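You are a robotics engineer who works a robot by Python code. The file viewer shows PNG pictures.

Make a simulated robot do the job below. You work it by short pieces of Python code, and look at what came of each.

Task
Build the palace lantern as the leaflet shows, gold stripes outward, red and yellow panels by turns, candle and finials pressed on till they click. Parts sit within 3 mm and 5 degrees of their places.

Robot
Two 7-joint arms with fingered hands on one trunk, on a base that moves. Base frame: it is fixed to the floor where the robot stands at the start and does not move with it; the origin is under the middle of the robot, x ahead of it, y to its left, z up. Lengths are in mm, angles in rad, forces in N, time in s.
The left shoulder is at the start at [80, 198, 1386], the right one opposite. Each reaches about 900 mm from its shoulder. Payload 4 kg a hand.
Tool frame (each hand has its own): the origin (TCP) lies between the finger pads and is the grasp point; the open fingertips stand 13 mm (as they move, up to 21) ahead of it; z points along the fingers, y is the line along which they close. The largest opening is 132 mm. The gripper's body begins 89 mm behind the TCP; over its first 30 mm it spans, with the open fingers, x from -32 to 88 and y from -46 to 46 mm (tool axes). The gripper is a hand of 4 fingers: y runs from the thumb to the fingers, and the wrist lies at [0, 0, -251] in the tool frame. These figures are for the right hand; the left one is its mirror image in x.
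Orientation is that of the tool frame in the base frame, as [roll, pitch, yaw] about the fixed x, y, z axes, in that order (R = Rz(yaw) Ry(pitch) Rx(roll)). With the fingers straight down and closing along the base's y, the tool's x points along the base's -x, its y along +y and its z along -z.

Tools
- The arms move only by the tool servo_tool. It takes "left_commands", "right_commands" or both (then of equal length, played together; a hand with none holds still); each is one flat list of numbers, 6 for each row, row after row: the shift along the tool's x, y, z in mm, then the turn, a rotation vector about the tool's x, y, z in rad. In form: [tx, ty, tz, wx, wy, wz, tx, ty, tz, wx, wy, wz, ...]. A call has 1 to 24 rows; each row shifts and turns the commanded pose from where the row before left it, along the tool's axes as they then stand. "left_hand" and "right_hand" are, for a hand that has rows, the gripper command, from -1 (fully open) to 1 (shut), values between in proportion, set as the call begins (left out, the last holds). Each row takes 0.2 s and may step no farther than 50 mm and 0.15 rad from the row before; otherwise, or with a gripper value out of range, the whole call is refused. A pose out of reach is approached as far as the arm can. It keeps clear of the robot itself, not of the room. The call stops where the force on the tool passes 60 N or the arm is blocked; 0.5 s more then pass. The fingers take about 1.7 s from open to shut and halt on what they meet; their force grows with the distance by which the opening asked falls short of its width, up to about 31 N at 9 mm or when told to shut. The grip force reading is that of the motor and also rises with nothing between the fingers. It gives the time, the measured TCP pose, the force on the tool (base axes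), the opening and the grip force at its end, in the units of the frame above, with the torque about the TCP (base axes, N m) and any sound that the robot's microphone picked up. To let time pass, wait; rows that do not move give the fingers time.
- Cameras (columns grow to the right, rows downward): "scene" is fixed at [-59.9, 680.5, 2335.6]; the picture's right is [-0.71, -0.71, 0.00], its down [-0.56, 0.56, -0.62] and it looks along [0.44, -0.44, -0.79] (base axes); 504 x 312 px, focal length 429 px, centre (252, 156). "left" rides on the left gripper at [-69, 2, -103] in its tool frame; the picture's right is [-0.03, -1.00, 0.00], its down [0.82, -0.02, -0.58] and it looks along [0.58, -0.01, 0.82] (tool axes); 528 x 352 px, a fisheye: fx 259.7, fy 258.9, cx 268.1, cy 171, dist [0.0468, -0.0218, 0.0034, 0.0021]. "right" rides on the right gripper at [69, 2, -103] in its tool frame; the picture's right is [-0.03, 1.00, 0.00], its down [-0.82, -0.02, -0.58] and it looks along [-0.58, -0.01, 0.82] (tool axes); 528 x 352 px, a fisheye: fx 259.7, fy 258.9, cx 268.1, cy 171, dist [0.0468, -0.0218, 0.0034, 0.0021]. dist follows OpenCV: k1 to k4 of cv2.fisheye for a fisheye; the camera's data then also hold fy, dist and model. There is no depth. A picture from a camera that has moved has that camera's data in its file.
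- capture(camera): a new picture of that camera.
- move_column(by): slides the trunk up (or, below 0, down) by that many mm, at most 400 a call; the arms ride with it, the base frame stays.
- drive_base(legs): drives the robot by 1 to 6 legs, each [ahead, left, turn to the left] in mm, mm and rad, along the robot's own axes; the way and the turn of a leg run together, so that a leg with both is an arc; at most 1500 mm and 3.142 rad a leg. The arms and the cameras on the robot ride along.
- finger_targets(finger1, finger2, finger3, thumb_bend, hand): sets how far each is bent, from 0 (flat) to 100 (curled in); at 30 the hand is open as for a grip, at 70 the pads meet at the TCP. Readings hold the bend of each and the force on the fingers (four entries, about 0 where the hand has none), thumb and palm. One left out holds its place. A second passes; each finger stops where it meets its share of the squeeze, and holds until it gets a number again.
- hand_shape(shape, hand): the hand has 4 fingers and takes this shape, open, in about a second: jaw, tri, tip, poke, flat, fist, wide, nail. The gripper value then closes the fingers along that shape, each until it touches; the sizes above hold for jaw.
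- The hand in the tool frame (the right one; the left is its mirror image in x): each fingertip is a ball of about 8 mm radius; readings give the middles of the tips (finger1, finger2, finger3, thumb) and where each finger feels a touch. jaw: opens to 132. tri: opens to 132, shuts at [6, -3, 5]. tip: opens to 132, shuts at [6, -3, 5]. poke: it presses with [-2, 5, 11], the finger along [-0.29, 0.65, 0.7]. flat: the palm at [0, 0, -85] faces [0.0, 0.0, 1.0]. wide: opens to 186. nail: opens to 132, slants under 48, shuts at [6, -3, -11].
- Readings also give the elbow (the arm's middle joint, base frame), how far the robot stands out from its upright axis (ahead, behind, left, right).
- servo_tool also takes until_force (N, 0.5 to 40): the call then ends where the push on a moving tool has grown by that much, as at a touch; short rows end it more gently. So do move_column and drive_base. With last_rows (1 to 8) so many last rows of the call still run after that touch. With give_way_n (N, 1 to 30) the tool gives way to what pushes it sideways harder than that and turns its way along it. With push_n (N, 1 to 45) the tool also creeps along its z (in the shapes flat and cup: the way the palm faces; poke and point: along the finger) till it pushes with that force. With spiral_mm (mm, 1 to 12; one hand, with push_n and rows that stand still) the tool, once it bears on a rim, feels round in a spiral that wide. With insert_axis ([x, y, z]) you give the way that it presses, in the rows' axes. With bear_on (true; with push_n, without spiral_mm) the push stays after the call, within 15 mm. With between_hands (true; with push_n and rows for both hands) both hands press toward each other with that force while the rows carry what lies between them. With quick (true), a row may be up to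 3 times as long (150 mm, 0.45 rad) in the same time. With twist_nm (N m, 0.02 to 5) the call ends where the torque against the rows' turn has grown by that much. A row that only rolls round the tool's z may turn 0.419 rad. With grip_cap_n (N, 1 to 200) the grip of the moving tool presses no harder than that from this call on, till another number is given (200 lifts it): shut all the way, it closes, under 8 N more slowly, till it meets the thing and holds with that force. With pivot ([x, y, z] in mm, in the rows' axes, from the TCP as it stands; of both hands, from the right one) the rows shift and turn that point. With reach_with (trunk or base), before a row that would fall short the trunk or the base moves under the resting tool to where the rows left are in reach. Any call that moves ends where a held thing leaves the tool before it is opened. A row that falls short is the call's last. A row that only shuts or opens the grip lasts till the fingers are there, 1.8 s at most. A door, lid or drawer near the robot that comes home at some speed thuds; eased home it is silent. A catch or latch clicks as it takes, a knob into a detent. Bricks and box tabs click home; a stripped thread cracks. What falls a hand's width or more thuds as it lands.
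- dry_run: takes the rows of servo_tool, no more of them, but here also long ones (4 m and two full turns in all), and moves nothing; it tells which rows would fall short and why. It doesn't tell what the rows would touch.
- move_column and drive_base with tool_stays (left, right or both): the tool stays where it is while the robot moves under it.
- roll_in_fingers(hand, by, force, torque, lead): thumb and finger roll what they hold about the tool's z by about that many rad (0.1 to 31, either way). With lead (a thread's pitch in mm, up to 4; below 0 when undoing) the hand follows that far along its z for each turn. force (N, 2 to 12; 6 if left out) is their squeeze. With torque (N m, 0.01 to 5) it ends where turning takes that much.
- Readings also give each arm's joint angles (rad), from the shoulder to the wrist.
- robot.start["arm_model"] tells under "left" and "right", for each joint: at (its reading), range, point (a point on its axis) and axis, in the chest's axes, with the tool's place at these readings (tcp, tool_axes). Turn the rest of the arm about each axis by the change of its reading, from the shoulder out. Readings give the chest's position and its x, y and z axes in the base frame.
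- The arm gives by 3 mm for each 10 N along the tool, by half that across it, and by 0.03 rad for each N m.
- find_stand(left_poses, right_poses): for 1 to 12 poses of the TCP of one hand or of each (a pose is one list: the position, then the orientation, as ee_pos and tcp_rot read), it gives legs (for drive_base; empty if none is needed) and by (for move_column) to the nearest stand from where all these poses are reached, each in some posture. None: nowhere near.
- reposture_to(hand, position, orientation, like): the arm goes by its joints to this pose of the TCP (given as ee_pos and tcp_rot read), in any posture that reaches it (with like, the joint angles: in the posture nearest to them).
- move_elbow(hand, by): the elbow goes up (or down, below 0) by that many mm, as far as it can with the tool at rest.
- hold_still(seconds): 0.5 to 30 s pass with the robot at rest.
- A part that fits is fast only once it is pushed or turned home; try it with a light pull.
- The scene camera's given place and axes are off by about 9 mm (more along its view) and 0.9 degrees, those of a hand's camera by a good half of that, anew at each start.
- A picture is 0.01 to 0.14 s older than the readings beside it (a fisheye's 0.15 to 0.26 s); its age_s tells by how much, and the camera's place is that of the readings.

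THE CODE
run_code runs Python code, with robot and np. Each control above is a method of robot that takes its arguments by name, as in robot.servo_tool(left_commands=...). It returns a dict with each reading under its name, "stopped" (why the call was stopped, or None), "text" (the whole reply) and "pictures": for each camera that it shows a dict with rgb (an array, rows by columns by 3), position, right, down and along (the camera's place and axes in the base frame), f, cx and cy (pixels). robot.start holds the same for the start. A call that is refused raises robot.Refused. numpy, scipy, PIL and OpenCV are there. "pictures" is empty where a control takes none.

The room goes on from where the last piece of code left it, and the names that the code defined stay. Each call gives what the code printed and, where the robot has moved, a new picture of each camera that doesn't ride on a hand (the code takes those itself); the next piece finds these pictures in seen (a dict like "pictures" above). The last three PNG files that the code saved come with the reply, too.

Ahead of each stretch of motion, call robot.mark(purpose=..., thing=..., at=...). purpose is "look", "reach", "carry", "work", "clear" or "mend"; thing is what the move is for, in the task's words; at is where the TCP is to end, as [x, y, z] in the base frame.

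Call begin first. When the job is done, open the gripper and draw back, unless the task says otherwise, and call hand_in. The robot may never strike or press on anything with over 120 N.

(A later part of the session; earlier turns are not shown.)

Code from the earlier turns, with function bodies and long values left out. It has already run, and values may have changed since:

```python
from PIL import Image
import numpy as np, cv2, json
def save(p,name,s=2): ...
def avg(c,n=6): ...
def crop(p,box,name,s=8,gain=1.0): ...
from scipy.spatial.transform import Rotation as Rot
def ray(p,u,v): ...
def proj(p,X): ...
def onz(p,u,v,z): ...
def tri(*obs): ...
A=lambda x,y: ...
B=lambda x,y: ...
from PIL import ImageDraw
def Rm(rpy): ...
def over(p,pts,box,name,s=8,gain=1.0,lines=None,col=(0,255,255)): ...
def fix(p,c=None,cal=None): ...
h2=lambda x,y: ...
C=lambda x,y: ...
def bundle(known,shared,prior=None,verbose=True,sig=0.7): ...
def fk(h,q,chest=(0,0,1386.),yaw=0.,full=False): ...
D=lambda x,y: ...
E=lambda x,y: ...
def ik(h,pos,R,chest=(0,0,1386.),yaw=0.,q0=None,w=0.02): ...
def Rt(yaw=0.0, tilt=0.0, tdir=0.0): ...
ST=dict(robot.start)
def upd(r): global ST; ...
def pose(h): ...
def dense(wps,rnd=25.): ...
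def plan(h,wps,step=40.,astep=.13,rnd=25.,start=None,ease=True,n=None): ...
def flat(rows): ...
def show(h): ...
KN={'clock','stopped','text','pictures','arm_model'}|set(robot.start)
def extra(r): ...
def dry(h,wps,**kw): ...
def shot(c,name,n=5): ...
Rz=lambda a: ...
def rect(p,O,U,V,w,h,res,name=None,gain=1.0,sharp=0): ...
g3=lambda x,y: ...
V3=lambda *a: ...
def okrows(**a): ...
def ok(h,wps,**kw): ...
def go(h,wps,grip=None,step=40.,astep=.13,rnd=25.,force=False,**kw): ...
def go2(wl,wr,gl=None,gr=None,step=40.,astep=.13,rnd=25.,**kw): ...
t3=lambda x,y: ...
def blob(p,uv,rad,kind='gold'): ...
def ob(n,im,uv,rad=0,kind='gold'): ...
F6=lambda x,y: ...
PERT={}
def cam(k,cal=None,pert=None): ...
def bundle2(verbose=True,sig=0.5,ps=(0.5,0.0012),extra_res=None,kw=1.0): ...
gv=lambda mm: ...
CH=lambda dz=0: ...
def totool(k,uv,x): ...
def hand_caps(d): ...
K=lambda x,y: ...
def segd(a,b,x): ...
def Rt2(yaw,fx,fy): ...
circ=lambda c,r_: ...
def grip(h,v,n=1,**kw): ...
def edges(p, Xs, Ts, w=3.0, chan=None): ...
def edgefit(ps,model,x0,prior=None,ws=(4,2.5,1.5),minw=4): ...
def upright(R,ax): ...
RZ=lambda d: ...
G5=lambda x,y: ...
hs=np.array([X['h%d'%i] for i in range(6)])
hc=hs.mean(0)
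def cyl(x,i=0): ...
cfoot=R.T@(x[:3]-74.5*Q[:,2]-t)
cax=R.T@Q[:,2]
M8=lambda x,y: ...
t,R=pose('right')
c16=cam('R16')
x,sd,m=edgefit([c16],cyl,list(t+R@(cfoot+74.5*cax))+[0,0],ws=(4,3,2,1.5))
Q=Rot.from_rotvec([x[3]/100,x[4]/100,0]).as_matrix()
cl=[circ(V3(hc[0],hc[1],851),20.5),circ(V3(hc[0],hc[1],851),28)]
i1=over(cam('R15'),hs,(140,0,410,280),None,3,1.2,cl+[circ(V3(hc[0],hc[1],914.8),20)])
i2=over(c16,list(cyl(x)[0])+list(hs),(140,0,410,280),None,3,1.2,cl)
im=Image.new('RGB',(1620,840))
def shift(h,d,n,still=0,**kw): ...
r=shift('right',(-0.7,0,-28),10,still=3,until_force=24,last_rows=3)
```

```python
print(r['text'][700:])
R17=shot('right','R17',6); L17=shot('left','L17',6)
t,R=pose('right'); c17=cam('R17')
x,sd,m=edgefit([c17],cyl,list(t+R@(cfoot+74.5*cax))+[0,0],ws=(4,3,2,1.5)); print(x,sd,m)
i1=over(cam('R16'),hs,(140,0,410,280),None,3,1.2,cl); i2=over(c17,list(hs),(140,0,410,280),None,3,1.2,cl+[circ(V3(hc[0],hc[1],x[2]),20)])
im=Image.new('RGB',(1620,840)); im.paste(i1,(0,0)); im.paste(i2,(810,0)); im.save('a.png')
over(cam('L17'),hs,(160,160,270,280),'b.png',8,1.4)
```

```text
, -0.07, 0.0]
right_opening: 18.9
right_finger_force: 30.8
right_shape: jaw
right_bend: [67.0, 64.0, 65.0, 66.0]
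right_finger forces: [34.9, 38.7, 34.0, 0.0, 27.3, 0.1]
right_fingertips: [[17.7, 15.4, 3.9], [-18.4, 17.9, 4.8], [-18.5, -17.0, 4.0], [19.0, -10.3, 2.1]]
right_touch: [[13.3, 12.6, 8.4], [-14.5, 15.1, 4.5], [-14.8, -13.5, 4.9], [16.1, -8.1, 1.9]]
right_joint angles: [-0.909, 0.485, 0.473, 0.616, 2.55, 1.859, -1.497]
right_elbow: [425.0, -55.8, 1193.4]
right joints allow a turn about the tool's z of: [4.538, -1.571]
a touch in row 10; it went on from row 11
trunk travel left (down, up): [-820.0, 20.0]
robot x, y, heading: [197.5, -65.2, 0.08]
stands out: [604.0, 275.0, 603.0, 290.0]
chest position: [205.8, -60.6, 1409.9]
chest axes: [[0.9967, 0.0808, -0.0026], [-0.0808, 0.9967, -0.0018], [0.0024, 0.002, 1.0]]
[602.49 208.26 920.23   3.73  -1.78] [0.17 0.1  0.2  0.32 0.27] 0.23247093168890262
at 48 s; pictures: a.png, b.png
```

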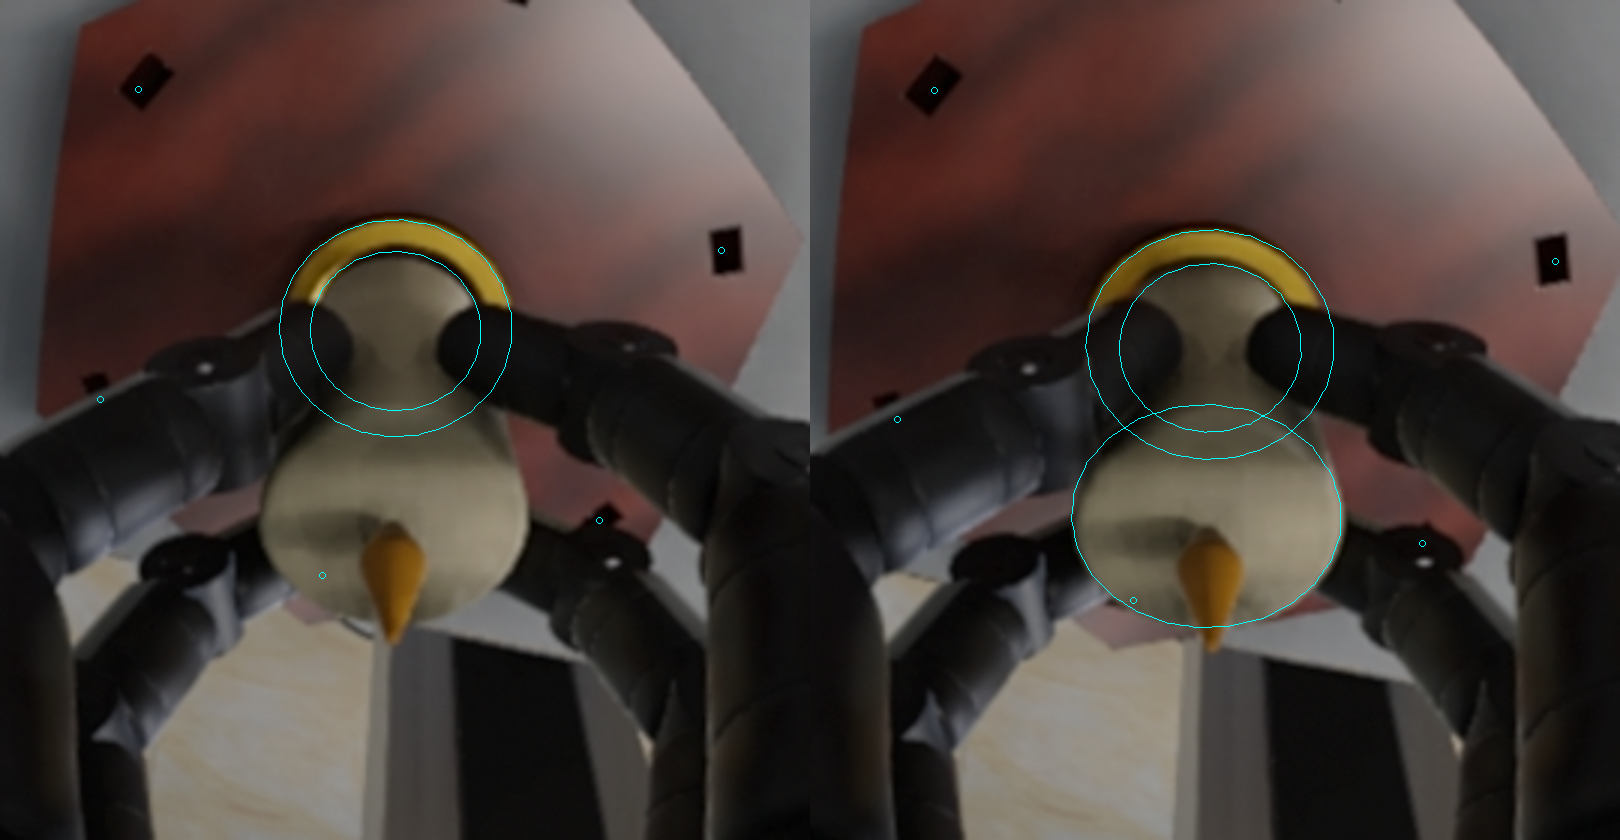

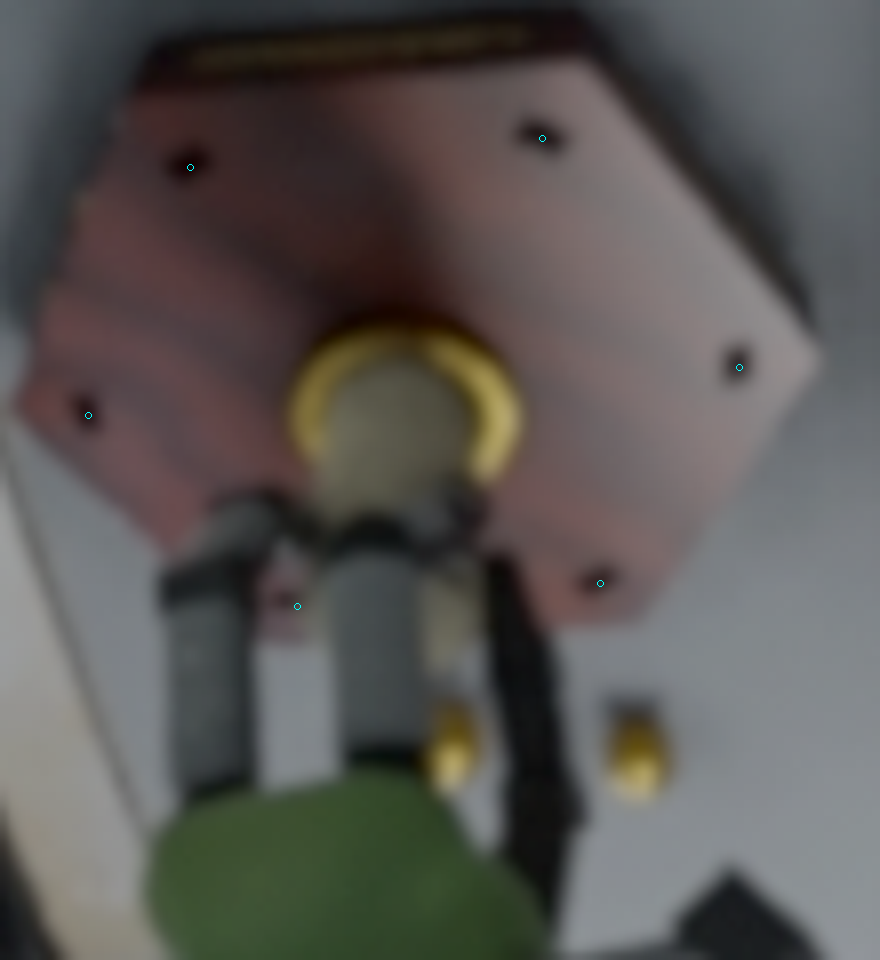

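```python
t,R=pose('right')
w=R.T@V3(-0.028,0.012,0); d=R.T@V3(0.5,0.2,1.0)
dn=R.T@V3(0,0,-2.2)
rows=[list(d)+list(w)]+[list(dn)+[0,0,0]]*10
robot.mark(purpose='work',thing='candle',at=[603,209,901])
r=upd(robot.servo_tool(right_commands=flat(rows),until_force=26)); extra(r); show('right'); print([l for l in r['text'].split('\n') if ':' not in l or 'heard' in l])
```

```text
{"right joints allow a turn about the tool's z of": [4.363, -1.571], 'heard': 'snap'}
right pos [605.3 210.2 899.5] rot [-3.136, -0.02, 0.324] F [-1.4, -5.4, 24.4] T [-0.32, 0.09, 0.03] open 18.8 grip 30.7 q [-0.909, 0.565, 0.398, 0.557, 2.566, 1.815, -1.475] chest z 1410.7 t 50.3
['heard: snap']
at 50 s; pictures: scene
```

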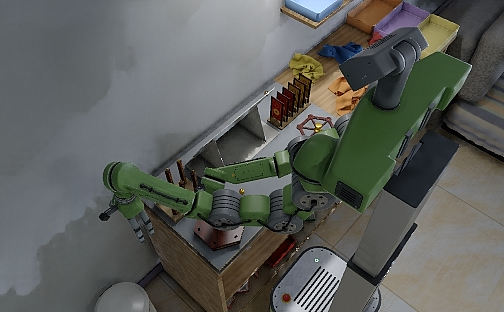

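```python
r=shift('right',(-0.3,-1.5,9),2,still=3)
for i in range(4):
    F=np.array(r['right_mean force'])
    if F[2]<-1.6: break
    dz=float(np.clip((F[2]+2.3)/3.0,0.6,2.5))
    r=shift('right',(float(np.clip(F[0]/8,-.5,.5)),float(np.clip(F[1]/8,-.5,.5)),dz),1,still=3)
```

```text
{'left_mean force': [-0.02, -0.52, 0.27], 'right_mean force': [2.12, -0.44, 9.16], "right joints allow a turn about the tool's z of": [4.538, -1.571]}
right pos [605.3 210.1 899.6] rot [-3.136, -0.018, 0.327] F [2.7, -0.6, 10.2] T [-0.17, 0.0, 0.05] open 18.8 grip 31.3 q [-0.911, 0.543, 0.419, 0.571, 2.557, 1.833, -1.484] chest z 1409.9 t 51.4
{'left_mean force': [-0.13, -0.23, -0.17], 'right_mean force': [1.61, 1.47, 3.38], "right joints allow a turn about the tool's z of": [4.538, -1.571]}
right pos [605.4 210.  899.7] rot [-3.136, -0.016, 0.327] F [1.1, 1.4, 3.9] T [-0.12, 0.02, 0.03] open 18.4 grip 31.2 q [-0.909, 0.539, 0.424, 0.572, 2.557, 1.838, -1.487] chest z 1409.8 t 52.3
{'left_mean force': [-0.27, -0.18, -0.24], 'right_mean force': [2.74, 4.39, -1.07], "right joints allow a turn about the tool's z of": [4.538, -1.571]}
right pos [604.1 209.3 899. ] rot [-3.136, -0.012, 0.33] F [1.9, 4.3, -1.0] T [-0.08, 0.02, 0.01] open 18.4 grip 31.0 q [-0.909, 0.527, 0.435, 0.581, 2.553, 1.843, -1.491] chest z 1410.0 t 53.2
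{'left_mean force': [0.25, -0.12, 0.01], 'right_mean force': [2.91, 3.01, -2.9], "right joints allow a turn about the tool's z of": [4.538, -1.571]}
right pos [603.9 209.2 899.1] rot [-3.14, -0.013, 0.326] F [2.5, 2.0, -2.8] T [-0.13, 0.0, 0.02] open 18.3 grip 31.3 q [-0.909, 0.527, 0.435, 0.579, 2.552, 1.845, -1.491] chest z 1410.0 t 54.1
at 54 s; pictures: scene
```

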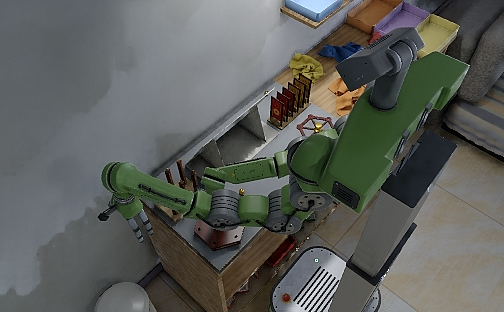

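```python
def go3(wl,wr,gl=None,gr=None,dl=0,dr=0,step=40.,astep=.13,rnd=25.,check=True,**kw):
    if check and not (ok('left',wl,step=step,astep=astep,rnd=rnd) and ok('right',wr,step=step,astep=astep,rnd=rnd)): raise RuntimeError('out of reach')
    n=max(len(plan('left',wl,step,astep,rnd)[0])+dl,len(plan('right',wr,step,astep,rnd)[0])+dr)
    a=np.vstack([np.zeros((dl,6)),plan('left',wl,step,astep,rnd,n=n-dl)[0]]); b=np.vstack([np.zeros((dr,6)),plan('right',wr,step,astep,rnd,n=n-dr)[0]])
    if n<=24 and not okrows(left_commands=flat(a),right_commands=flat(b)): raise RuntimeError('out of reach')
    k=int(np.ceil(n/24))
    for pa,pb in zip(np.array_split(a,k),np.array_split(b,k)):
        g={}
        if gl is not None: g['left_hand']=float(gl)
        if gr is not None: g['right_hand']=float(gr)
        r=upd(robot.servo_tool(left_commands=flat(pa),right_commands=flat(pb),**g,**kw)); extra(r)
        if r['stopped']: break
    for h,w in (('left',wl),('right',wr)):
        show(h); p,R=pose(h); print(' err',p-w[-1][0],np.degrees(Rot.from_matrix(R@w[-1][1].T).as_rotvec()))
    return r
def extra(r):
    e={k:v for k,v in r.items() if k not in KN and 'touch' not in k and 'joints allow' not in k}
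    if r.get('stopped'): print('STOPPED:',r['stopped'])
    e2=[l for l in r['text'].split('\n') if ':' not in l and l.strip()]
    if e or e2: print(e,e2)
t,R=pose('right')
PY=92.7
Robs=Rt(92,25,92)
wr=[(t+V3(0,0,75),R),(V3(610,90,990),Rt(165,10,80)),(V3(605,-15,925),Robs)]
RpL=Rt(PY); postD=V3(766.5,300.2,0)
wl=[(V3(*postD[:2],1040)-RpL@V3(18,0,0),RpL)]
print(ok('right',wr,rnd=35,astep=.145),ok('left',wl),len(plan('right',wr,40,.145,35)[0]))
```

```text
True True 16
at 54 s; pictures: scene
```

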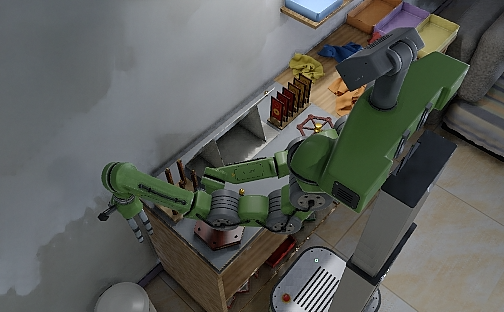

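```python
robot.mark(purpose='clear',thing='candle',at=[605,-15,925])
r=grip('right',gv(80))
robot.mark(purpose='reach',thing='post',at=[766,318,975])
r=go3(wl,wr,gl=gv(48),gr=-1,dl=7,rnd=35,astep=.145)
R18=shot('right','R18',8); L18=shot('left','L18',8)
over(cam('R18'),hs,(0,0,528,352),'a.png',3,1.2); crop(L18,(0,0,528,352),'b.png',3,1.6); print(ST['left_fingertips'])
```

```text
{'left_mean force': [-0.33, -0.05, 0.14], 'right_mean force': [0.47, 0.3, -0.13]} []
right pos [603.6 209.2 899.1] rot [-3.138, -0.013, 0.326] F [0.1, 0.4, 0.7] T [0.01, 0.04, -0.02] open 81.4 grip 0.0 q [-0.909, 0.531, 0.429, 0.578, 2.555, 1.841, -1.489] chest z 1409.5 t 55.7
 tips [[18.4, 48.7, 5.1], [-17.9, 47.4, 5.2], [-18.8, -50.0, 5.0], [18.7, -48.5, 4.7]] [0.0, 0.1, 0.1, 0.1, 0.0, 0.0] {}
left pos [ 765.7  319.2 1039.7] rot [3.141, 0.003, -1.524] F [0.1, -0.3, -0.3] T [0.02, 0.01, 0.03] open 48.0 grip 0.1 q [0.26, 0.428, 0.607, 0.939, 2.08, 2.594, -1.353] chest z 1413.3 t 59.5
 err [ 0.05  1.02 -0.3 ] [ 0.17  0.04 -0.02]
right pos [606.1 -17.3 925.5] rot [-3.139, 0.443, -1.53] F [-0.9, -0.3, -0.2] T [0.02, 0.0, 0.05] open 131.6 grip 0.0 q [-0.312, -0.353, 0.689, 1.497, 2.873, 2.039, -0.257] chest z 1413.3 t 59.5
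 err [ 1.1 -2.3  0.5] [ 0.39 -0.12  0.27]
[[-18.0, 32.5, 4.7], [18.1, 32.6, 4.7], [18.6, -32.3, 5.0], [-17.2, -31.6, 5.4]]
at 60 s; pictures: scene, a.png, b.png
```

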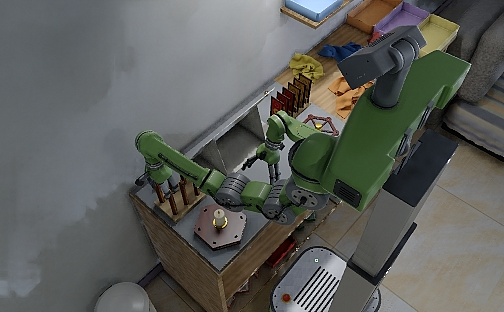

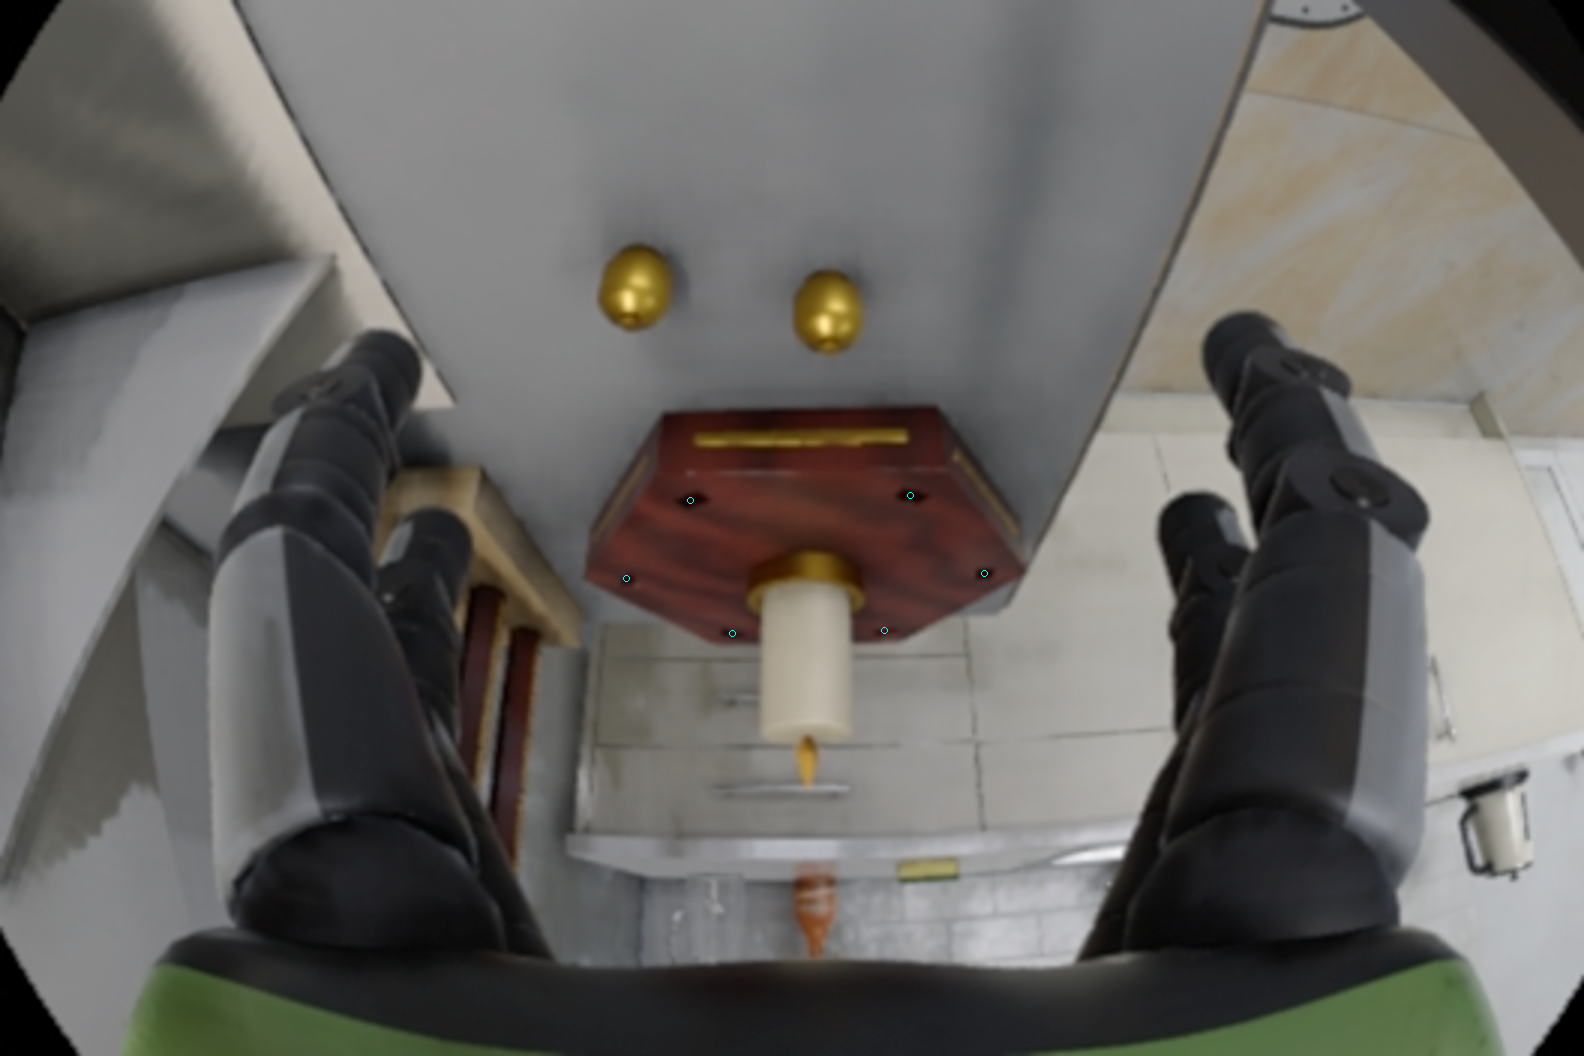

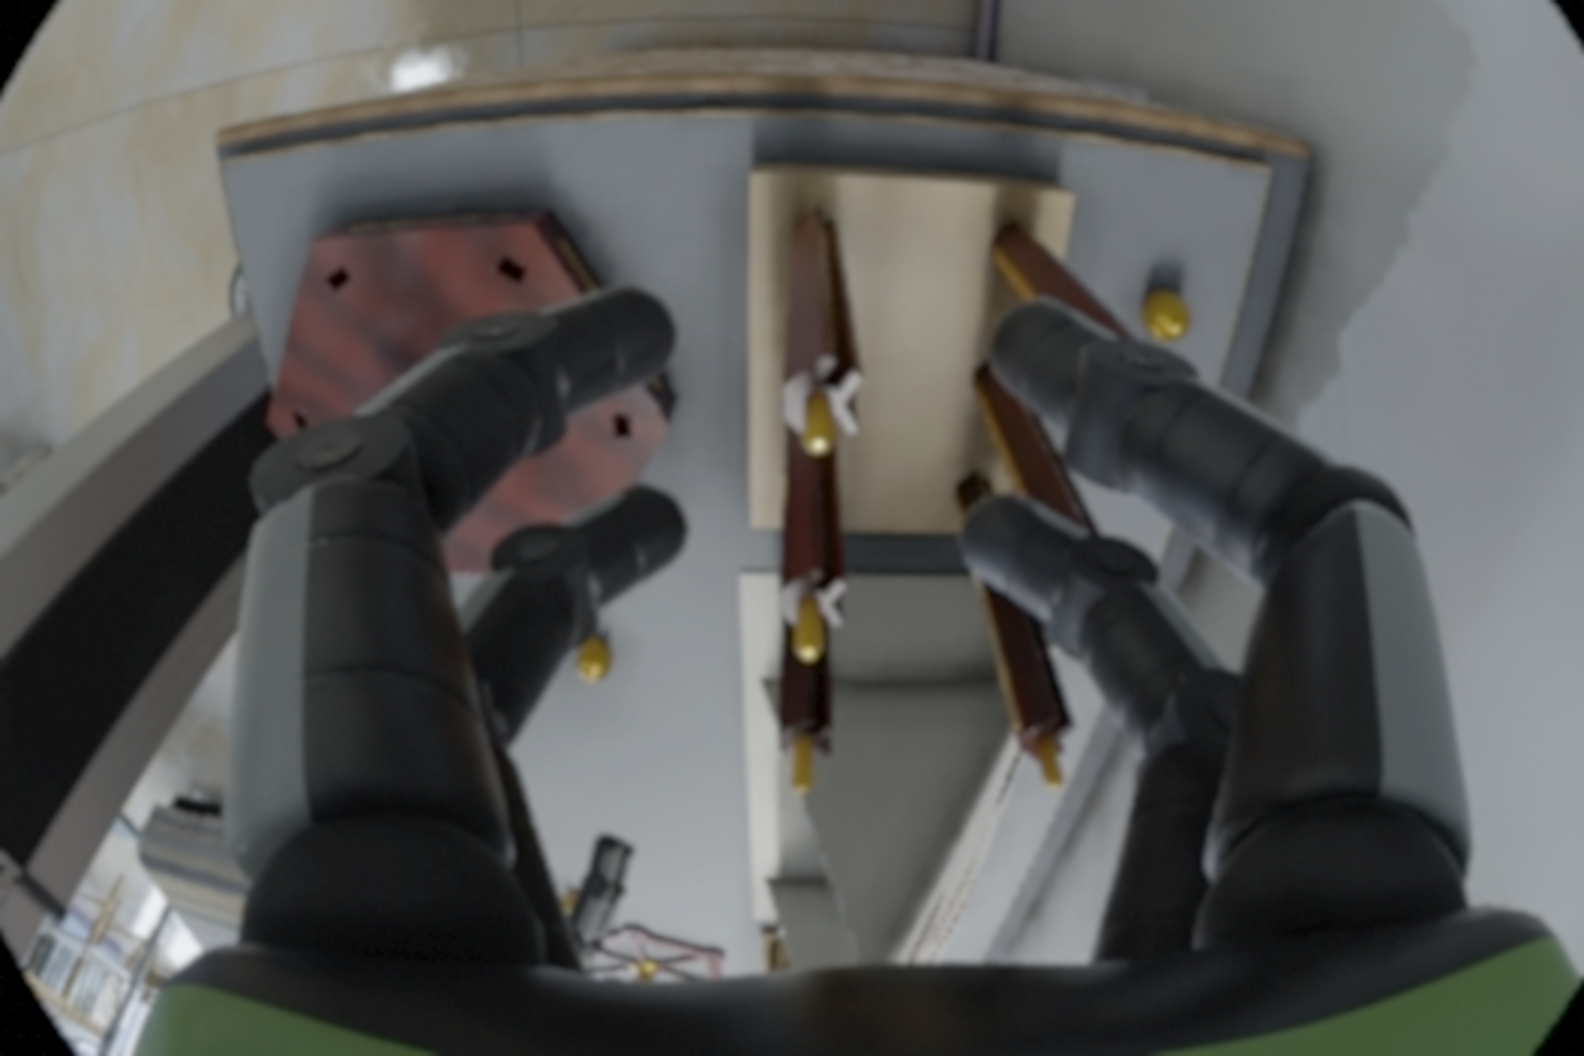

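```python
for n,a,b in zip('ABCDEF',[(125,205),(690,175),(1268,170),(168,945),(710,935),(1272,925)],[(1238,390),(1194,522),(1162,634),(983,425),(962,562),(944,675)]):
    ob('pin'+n,'L5',M8(*a)); ob('pin'+n,'L12',G5(*b))
for n,uv in dict(D=(819,441),E=(808,649),F=(801,783),C=(1054,777)).items(): ob('pin'+n,'L18',t3(*uv))
for n,uv in dict(h3=(338,278),h4=(511,269),h5=(622,425)).items(): ob(n,'L18',t3(*uv),7,'dark')
for n,uv,rad in [('h0',(691,500),7),('h1',(910,495),7),('h5',(627,578),4),('h2',(985,573),4)]: ob(n,'R18',t3(*uv),rad,'dark')
X=bundle2(kw=0.3,ps=(0.7,0.0015))
hs=np.array([X['h%d'%i] for i in range(6)]); hc=hs.mean(0)
print({k:(np.round(v[:3],1).tolist(),np.round(v[3:]*1000,1).tolist()) for k,v in PERT.items()})
c=cam('L18'); t,R=pose('left'); print((proj(fix(L18),[t+R@V3(-18,0,5),t+R@V3(18,0,5)])+.5)*3)
d=X['pinD']
a=rect(c,V3(d[0]-20,d[1]+20,982),(1,0,0),(0,-1,0),40,40,20,None,1.5,1.0)
e=X['pinC']; b=rect(cam('L5'),V3(e[0]-20,e[1]+20,982),(1,0,0),(0,-1,0),40,40,20,None,1.5,1.0)
im=Image.fromarray(np.hstack([a,b])); dr=ImageDraw.Draw(im)
for k in range(0,1600,100): dr.line([k,0,k,800],fill=(0,255,255) if k%800==400 else (70,110,110))
for k in range(0,800,100): dr.line([0,k,1600,k],fill=(0,255,255) if k==400 else (70,110,110))
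im.save('a.png'); crop(L18,(235,55,315,230),'b.png',7,1.6)
```

```text
scene [-0.51  1.33  4.77] [-17.34  -5.47   2.84] sd [5.43 5.78 4.47] [3.23 2.99 2.83]
left [-4.1   6.32  1.22] [ 6.3   3.05 -3.87] sd [0.86 0.98 1.1 ] [2.26 1.92 1.59]
right [-1.53  3.04 -1.37] [-2.06  0.27 -1.72] sd [0.77 1.03 1.02] [2.41 1.91 1.58]
h1 [563.56 133.87 840.39] S0:0.1 L0:0.2 L4:0.2 R3:0.1 R4:0.2 L5:0.1 L6:0.1 L7:0.2 R18:0.1
h2 [518.08 205.63 840.38] S0:0.1 L0:0.1 L5:0.1 L6:0.0 L12:0.4 R18:0.1
h3 [557.29 280.83 840.29] S0:0.2 L0:0.4 R0:0.7 L5:0.3 L6:0.1 L7:0.2 L12:0.1 L18:0.3
c1 [ 647.45 -360.04  819.94] S0:0.6 R0:0.1 R2:0.1 R3:0.1 R4:0.2 L1:0.2 R5:0.1 R6:0.2
c2 [ 576.16 -406.05  819.43] S0:0.5 R0:0.1 R2:0.1 R3:0.1
c3 [ 722.76 -398.93  820.26] S0:0.0 R0:0.7 R2:0.1 R3:0.2 R4:1.0 R8:0.1 R6:1.0
fa [656.53  40.84 823.17] L1:0.1 S1:0.1 L5:0.1
fb [598.02  52.04 822.62] L1:0.2 R2:0.3 R3:0.3 R4:0.2 S1:0.0 L5:0.1
fc [ 599.48 -289.14  822.1 ] L1:0.2 L2:0.3 L3:0.2 R0:0.2 R2:0.1 R3:0.0 R4:0.2 S0:0.4 L5:0.1 R5:0.1 R6:0.0
fd [930.66 281.36 822.39] L1:0.2 L2:0.9 L4:0.1 L5:0.2 R5:0.1 R7:0.8
fe [ 980.19 -446.55  820.97] L2:0.4 L3:0.1 L4:0.4 R8:0.0
ff [ 895.64 -433.39  823.85] L4:0.3 R4:0.8 R8:0.3
h0 [648.79 137.79 840.48] S0:0.1 R3:0.1 L5:0.3 L6:0.2 L7:0.2 R12:0.1 L12:0.2 R18:0.0
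h5 [687.85 212.48 840.53] S0:0.0 R3:0.2 L4:0.2 L5:0.3 L6:0.1 L7:0.2 L12:0.2 L18:0.3 R18:0.1
h4 [642.   284.59 840.5 ] S0:0.1 L5:0.3 L6:0.1 L7:0.5 R12:0.2 L12:0.3 L18:0.3
cardTR [ 804.66 -309.35 1076.23] L1:0.2 R4:0.2 S0:0.5
cardTL [ 783.4   110.21 1075.59] L1:0.1 L4:0.3 R5:1.5
p0far [ 851.82 -337.58  970.81] R4:0.6 R3:0.4 S0:0.4 R5:0.7 R6:0.4
p0near [ 779.28 -341.87  970.76] R4:1.1 R3:0.9 S0:0.5 R5:0.6 R6:0.8
pinA [ 845.15  304.7  1002.42] L5:0.2 L12:0.4
pinB [ 848.15  245.45 1000.55] L5:0.1 L12:0.2
pinC [ 851.98  184.67 1000.29] L5:0.1 L12:0.2 L18:0.1
pinD [ 765.93  300.39 1001.14] L5:0.3 L12:0.5 L18:0.2
pinE [ 768.45  241.38 1002.75] L5:0.3 L12:0.5 L18:0.4
pinF [ 770.92  180.71 1001.34] L5:0.1 L12:0.2 L18:0.1
{'L0': ([-0.1, 0.5, 0.3], [0.8, 0.1, -0.3]), 'L1': ([0.3, 0.1, -0.5], [0.3, -1.1, 0.1]), 'L2': ([-0.1, 0.1, 1.0], [0.3, 0.4, 0.1]), 'L3': ([0.2, -0.1, -0.0], [-0.2, -0.4, 0.4]), 'L4': ([-0.2, 0.1, -0.6], [0.6, 0.9, -0.9]), 'R0': ([-0.2, -0.3, 0.2], [-1.3, -0.2, 0.4]), 'R2': ([-0.4, -0.2, -0.2], [-0.6, 0.7, 0.2]), 'R3': ([-0.2, -0.1, -0.5], [-0.1, 0.7, -0.4]), 'R4': ([0.2, 0.3, 0.3], [2.5, 0.0, -0.2]), 'L5': ([-0.0, -0.5, 0.3], [-1.3, 0.6, 0.3]), 'R5': ([-0.6, -0.0, 0.8], [1.8, 0.9, 0.5]), 'L6': ([0.0, 0.2, -0.1], [0.7, -0.0, -0.0]), 'L7': ([0.3, -0.3, 0.4], [-0.8, -0.4, 0.3]), 'R6': ([0.1, 0.6, 0.1], [0.3, -0.4, -0.3]), 'R7': ([-0.1, -0.1, -0.3], [-1.4, 0.1, 0.4]), 'R8': ([0.5, -0.4, -0.2], [-0.3, -0.5, 0.1]), 'L12': ([-0.0, 0.1, -0.4], [1.0, -0.8, -0.1]), 'R12': ([-0.1, -0.1, -0.0], [-0.1, 0.1, 0.2]), 'L18': ([0.2, -0.0, -0.1], [0.1, 0.1, 0.4]), 'R18': ([0.1, 0.0, 0.0], [-0.0, -0.0, -0.2])}
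[[837.92 338.53]
 [827.21 531.49]]
at 60 s; pictures: a.png, b.png
```

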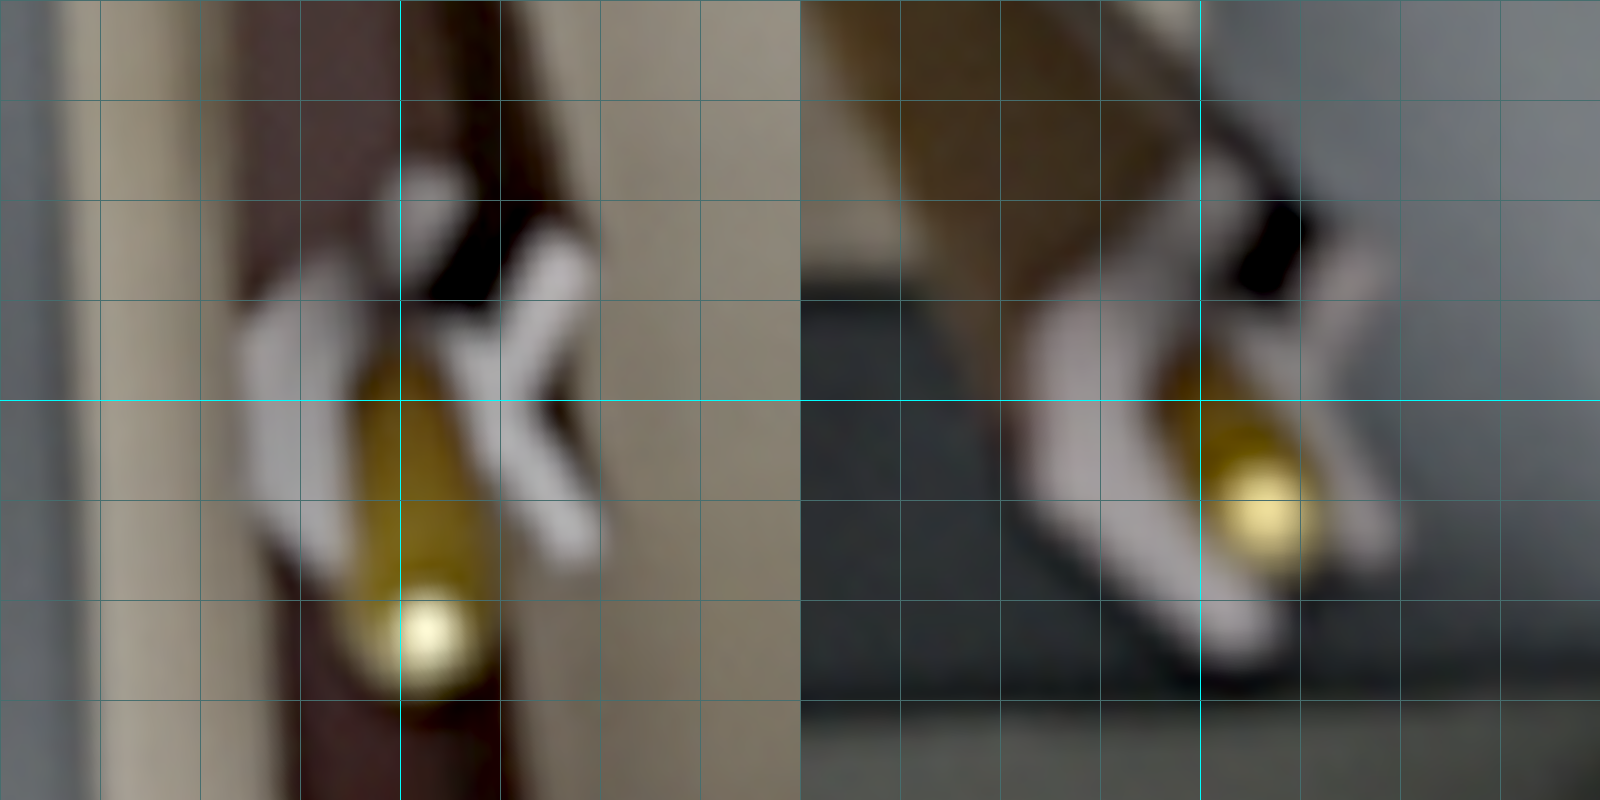

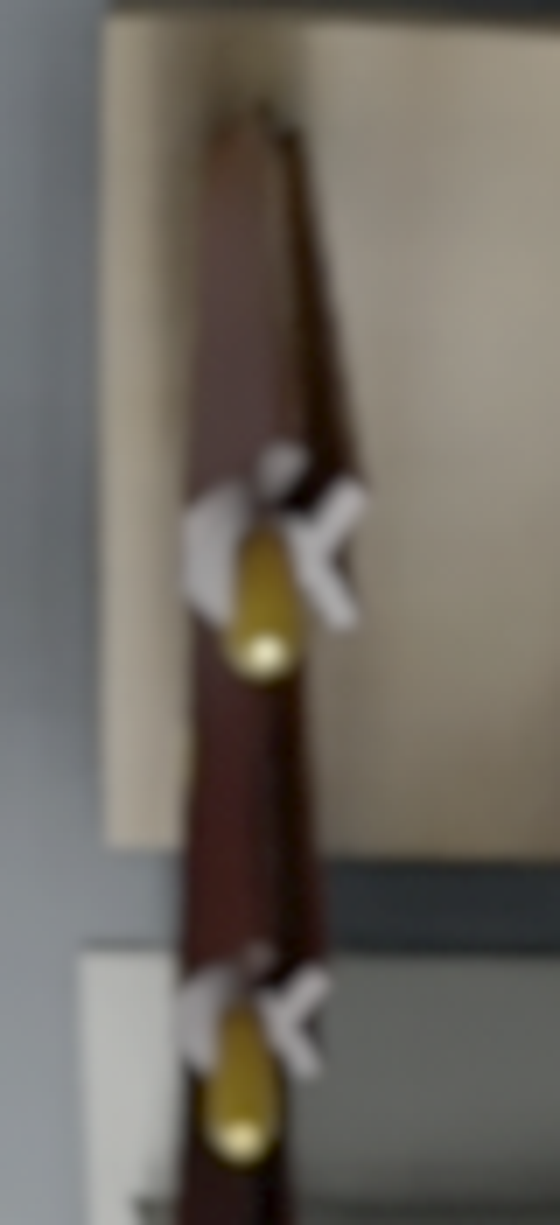

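```python
SEC=np.array([(-8,-4.5),(-8,4.5),(-4.5,7),(0.5,12.3),(3.3,11),(1,6),(4.5,4),(7.3,9),(10,7.3),(6.3,0),(10,-7.3),(7.3,-9),(4.5,-4),(1,-6),(3.3,-11),(0.5,-12.3),(-4.5,-7),(-8,-4.5)])
def postlines(top,Q,L=150):
    # Q columns: inward, side, up
    P=lambda s,z:top+Q@V3(s[0],s[1],z)
    return [[P(s,0) for s in SEC],[P(s,-L) for s in SEC],[top,top+Q@V3(0,0,19)]]
pD=V3(765.8,300.4,982)
robot.mark(purpose='reach',thing='post',at=[765,318,971])
r=go('left',[(pD+V3(0,0,-16)-RpL@V3(18,0,5),RpL)],step=22)
L19=shot('left','L19',6); t,R=pose('left')
print('pinch centre',t+R@V3(18,0,5))
over(cam('L19'),[t+R@V3(18,0,5)],(200,20,350,230),'a.png',6,1.6,postlines(pD,RZ(2.7)))
```

```text
left pos [765.5 320.9 970.3] rot [3.141, 0.003, -1.524] F [1.6, -0.3, 0.3] T [-0.01, 0.0, 0.02] open 48.0 grip 0.1 q [0.264, 0.452, 0.393, 0.993, 2.285, 2.321, -1.154] chest z 1413.3 t 61.0
 err [ 0.55  2.52 -0.7 ] [ 0.17  0.04 -0.02]
pinch centre [766.34 302.93 965.25]
at 61 s; pictures: scene, a.png
```

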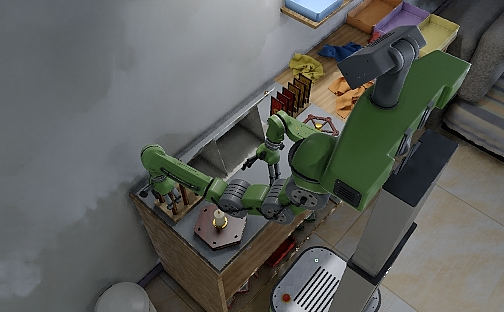

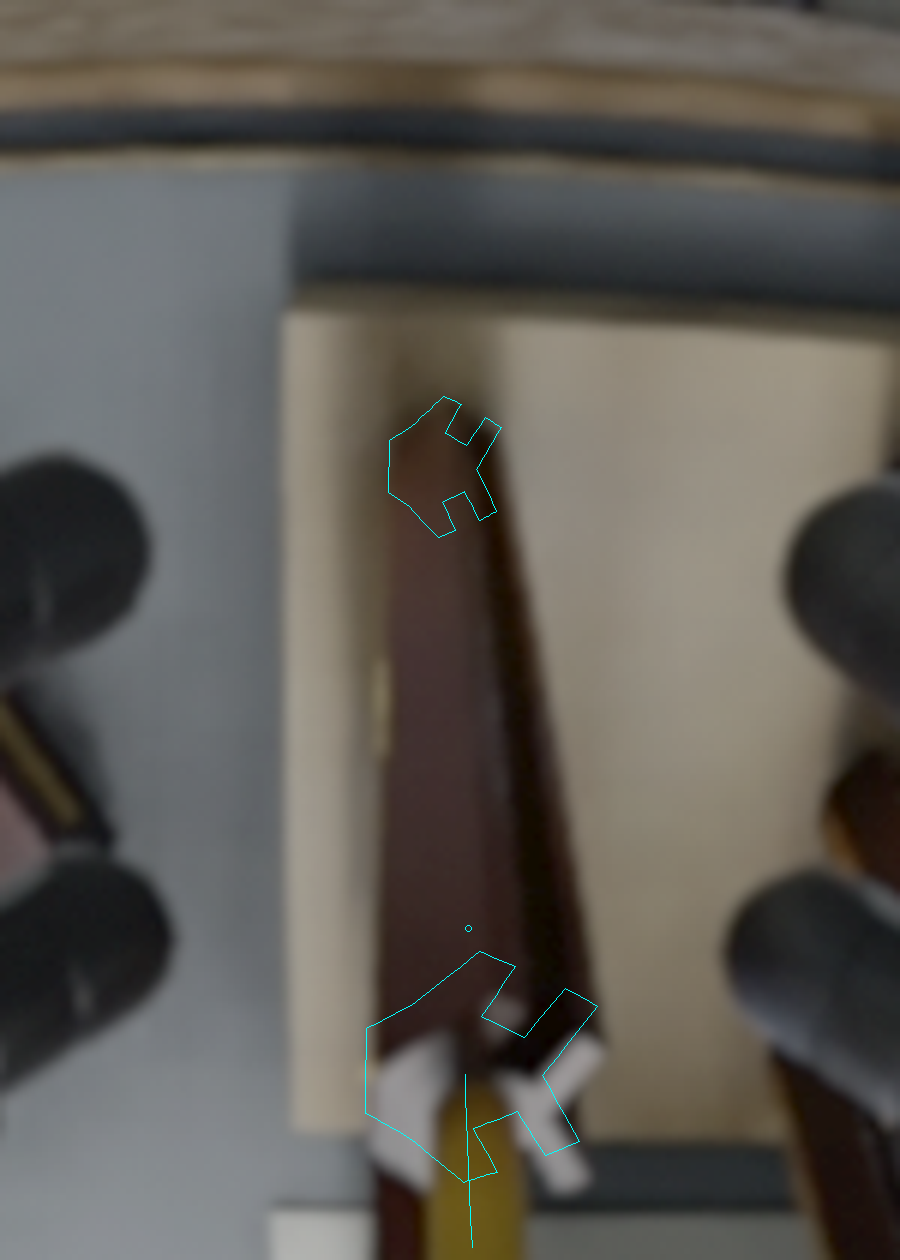

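```python
crop(L19,(0,0,528,352),'a.png',3,1.6)
def tile(items,name,s=14,half=16,gain=1.6,ncol=4):
    W=2*half*s; im=Image.new('RGB',(W*min(ncol,len(items)),W*((len(items)+ncol-1)//ncol)))
    for i,(k,P_) in enumerate(items):
        c=cam(k); uv=proj(c,P_).mean(0); b=(int(uv[0])-half,int(uv[1])-half); print(i,k,b)
        im.paste(over(c,P_,(b[0],b[1],b[0]+2*half,b[1]+2*half),None,s,gain),(W*(i%ncol),W*(i//ncol)))
    im.save(name)
rk=tri((cam('L18'),*t3(751,171)),(cam('L12'),*G5(797,68)),(cam('L19'),200+284/6-.5,20+308/6-.5)); print(rk)
Q=RZ(2.7); wings=[pD+Q@V3(8.3,7,0),pD+Q@V3(8.3,-7,0),pD+Q@V3(1.5,10,0),X['pinD']]
tile([(k,wings) for k in('L5','L18','L19','L12','L6','R3')],'b.png',s=8,half=28,ncol=3)
```

```text
(array([739.62, 325.93, 831.1 ]), [0.5, 0.2, 0.7])
0 L5 (168, 141)
1 L18 (250, 105)
2 L19 (259, 173)
3 L12 (288, 188)
4 L6 (293, 199)
5 R3 (506, 228)
at 61 s; pictures: a.png, b.png
```

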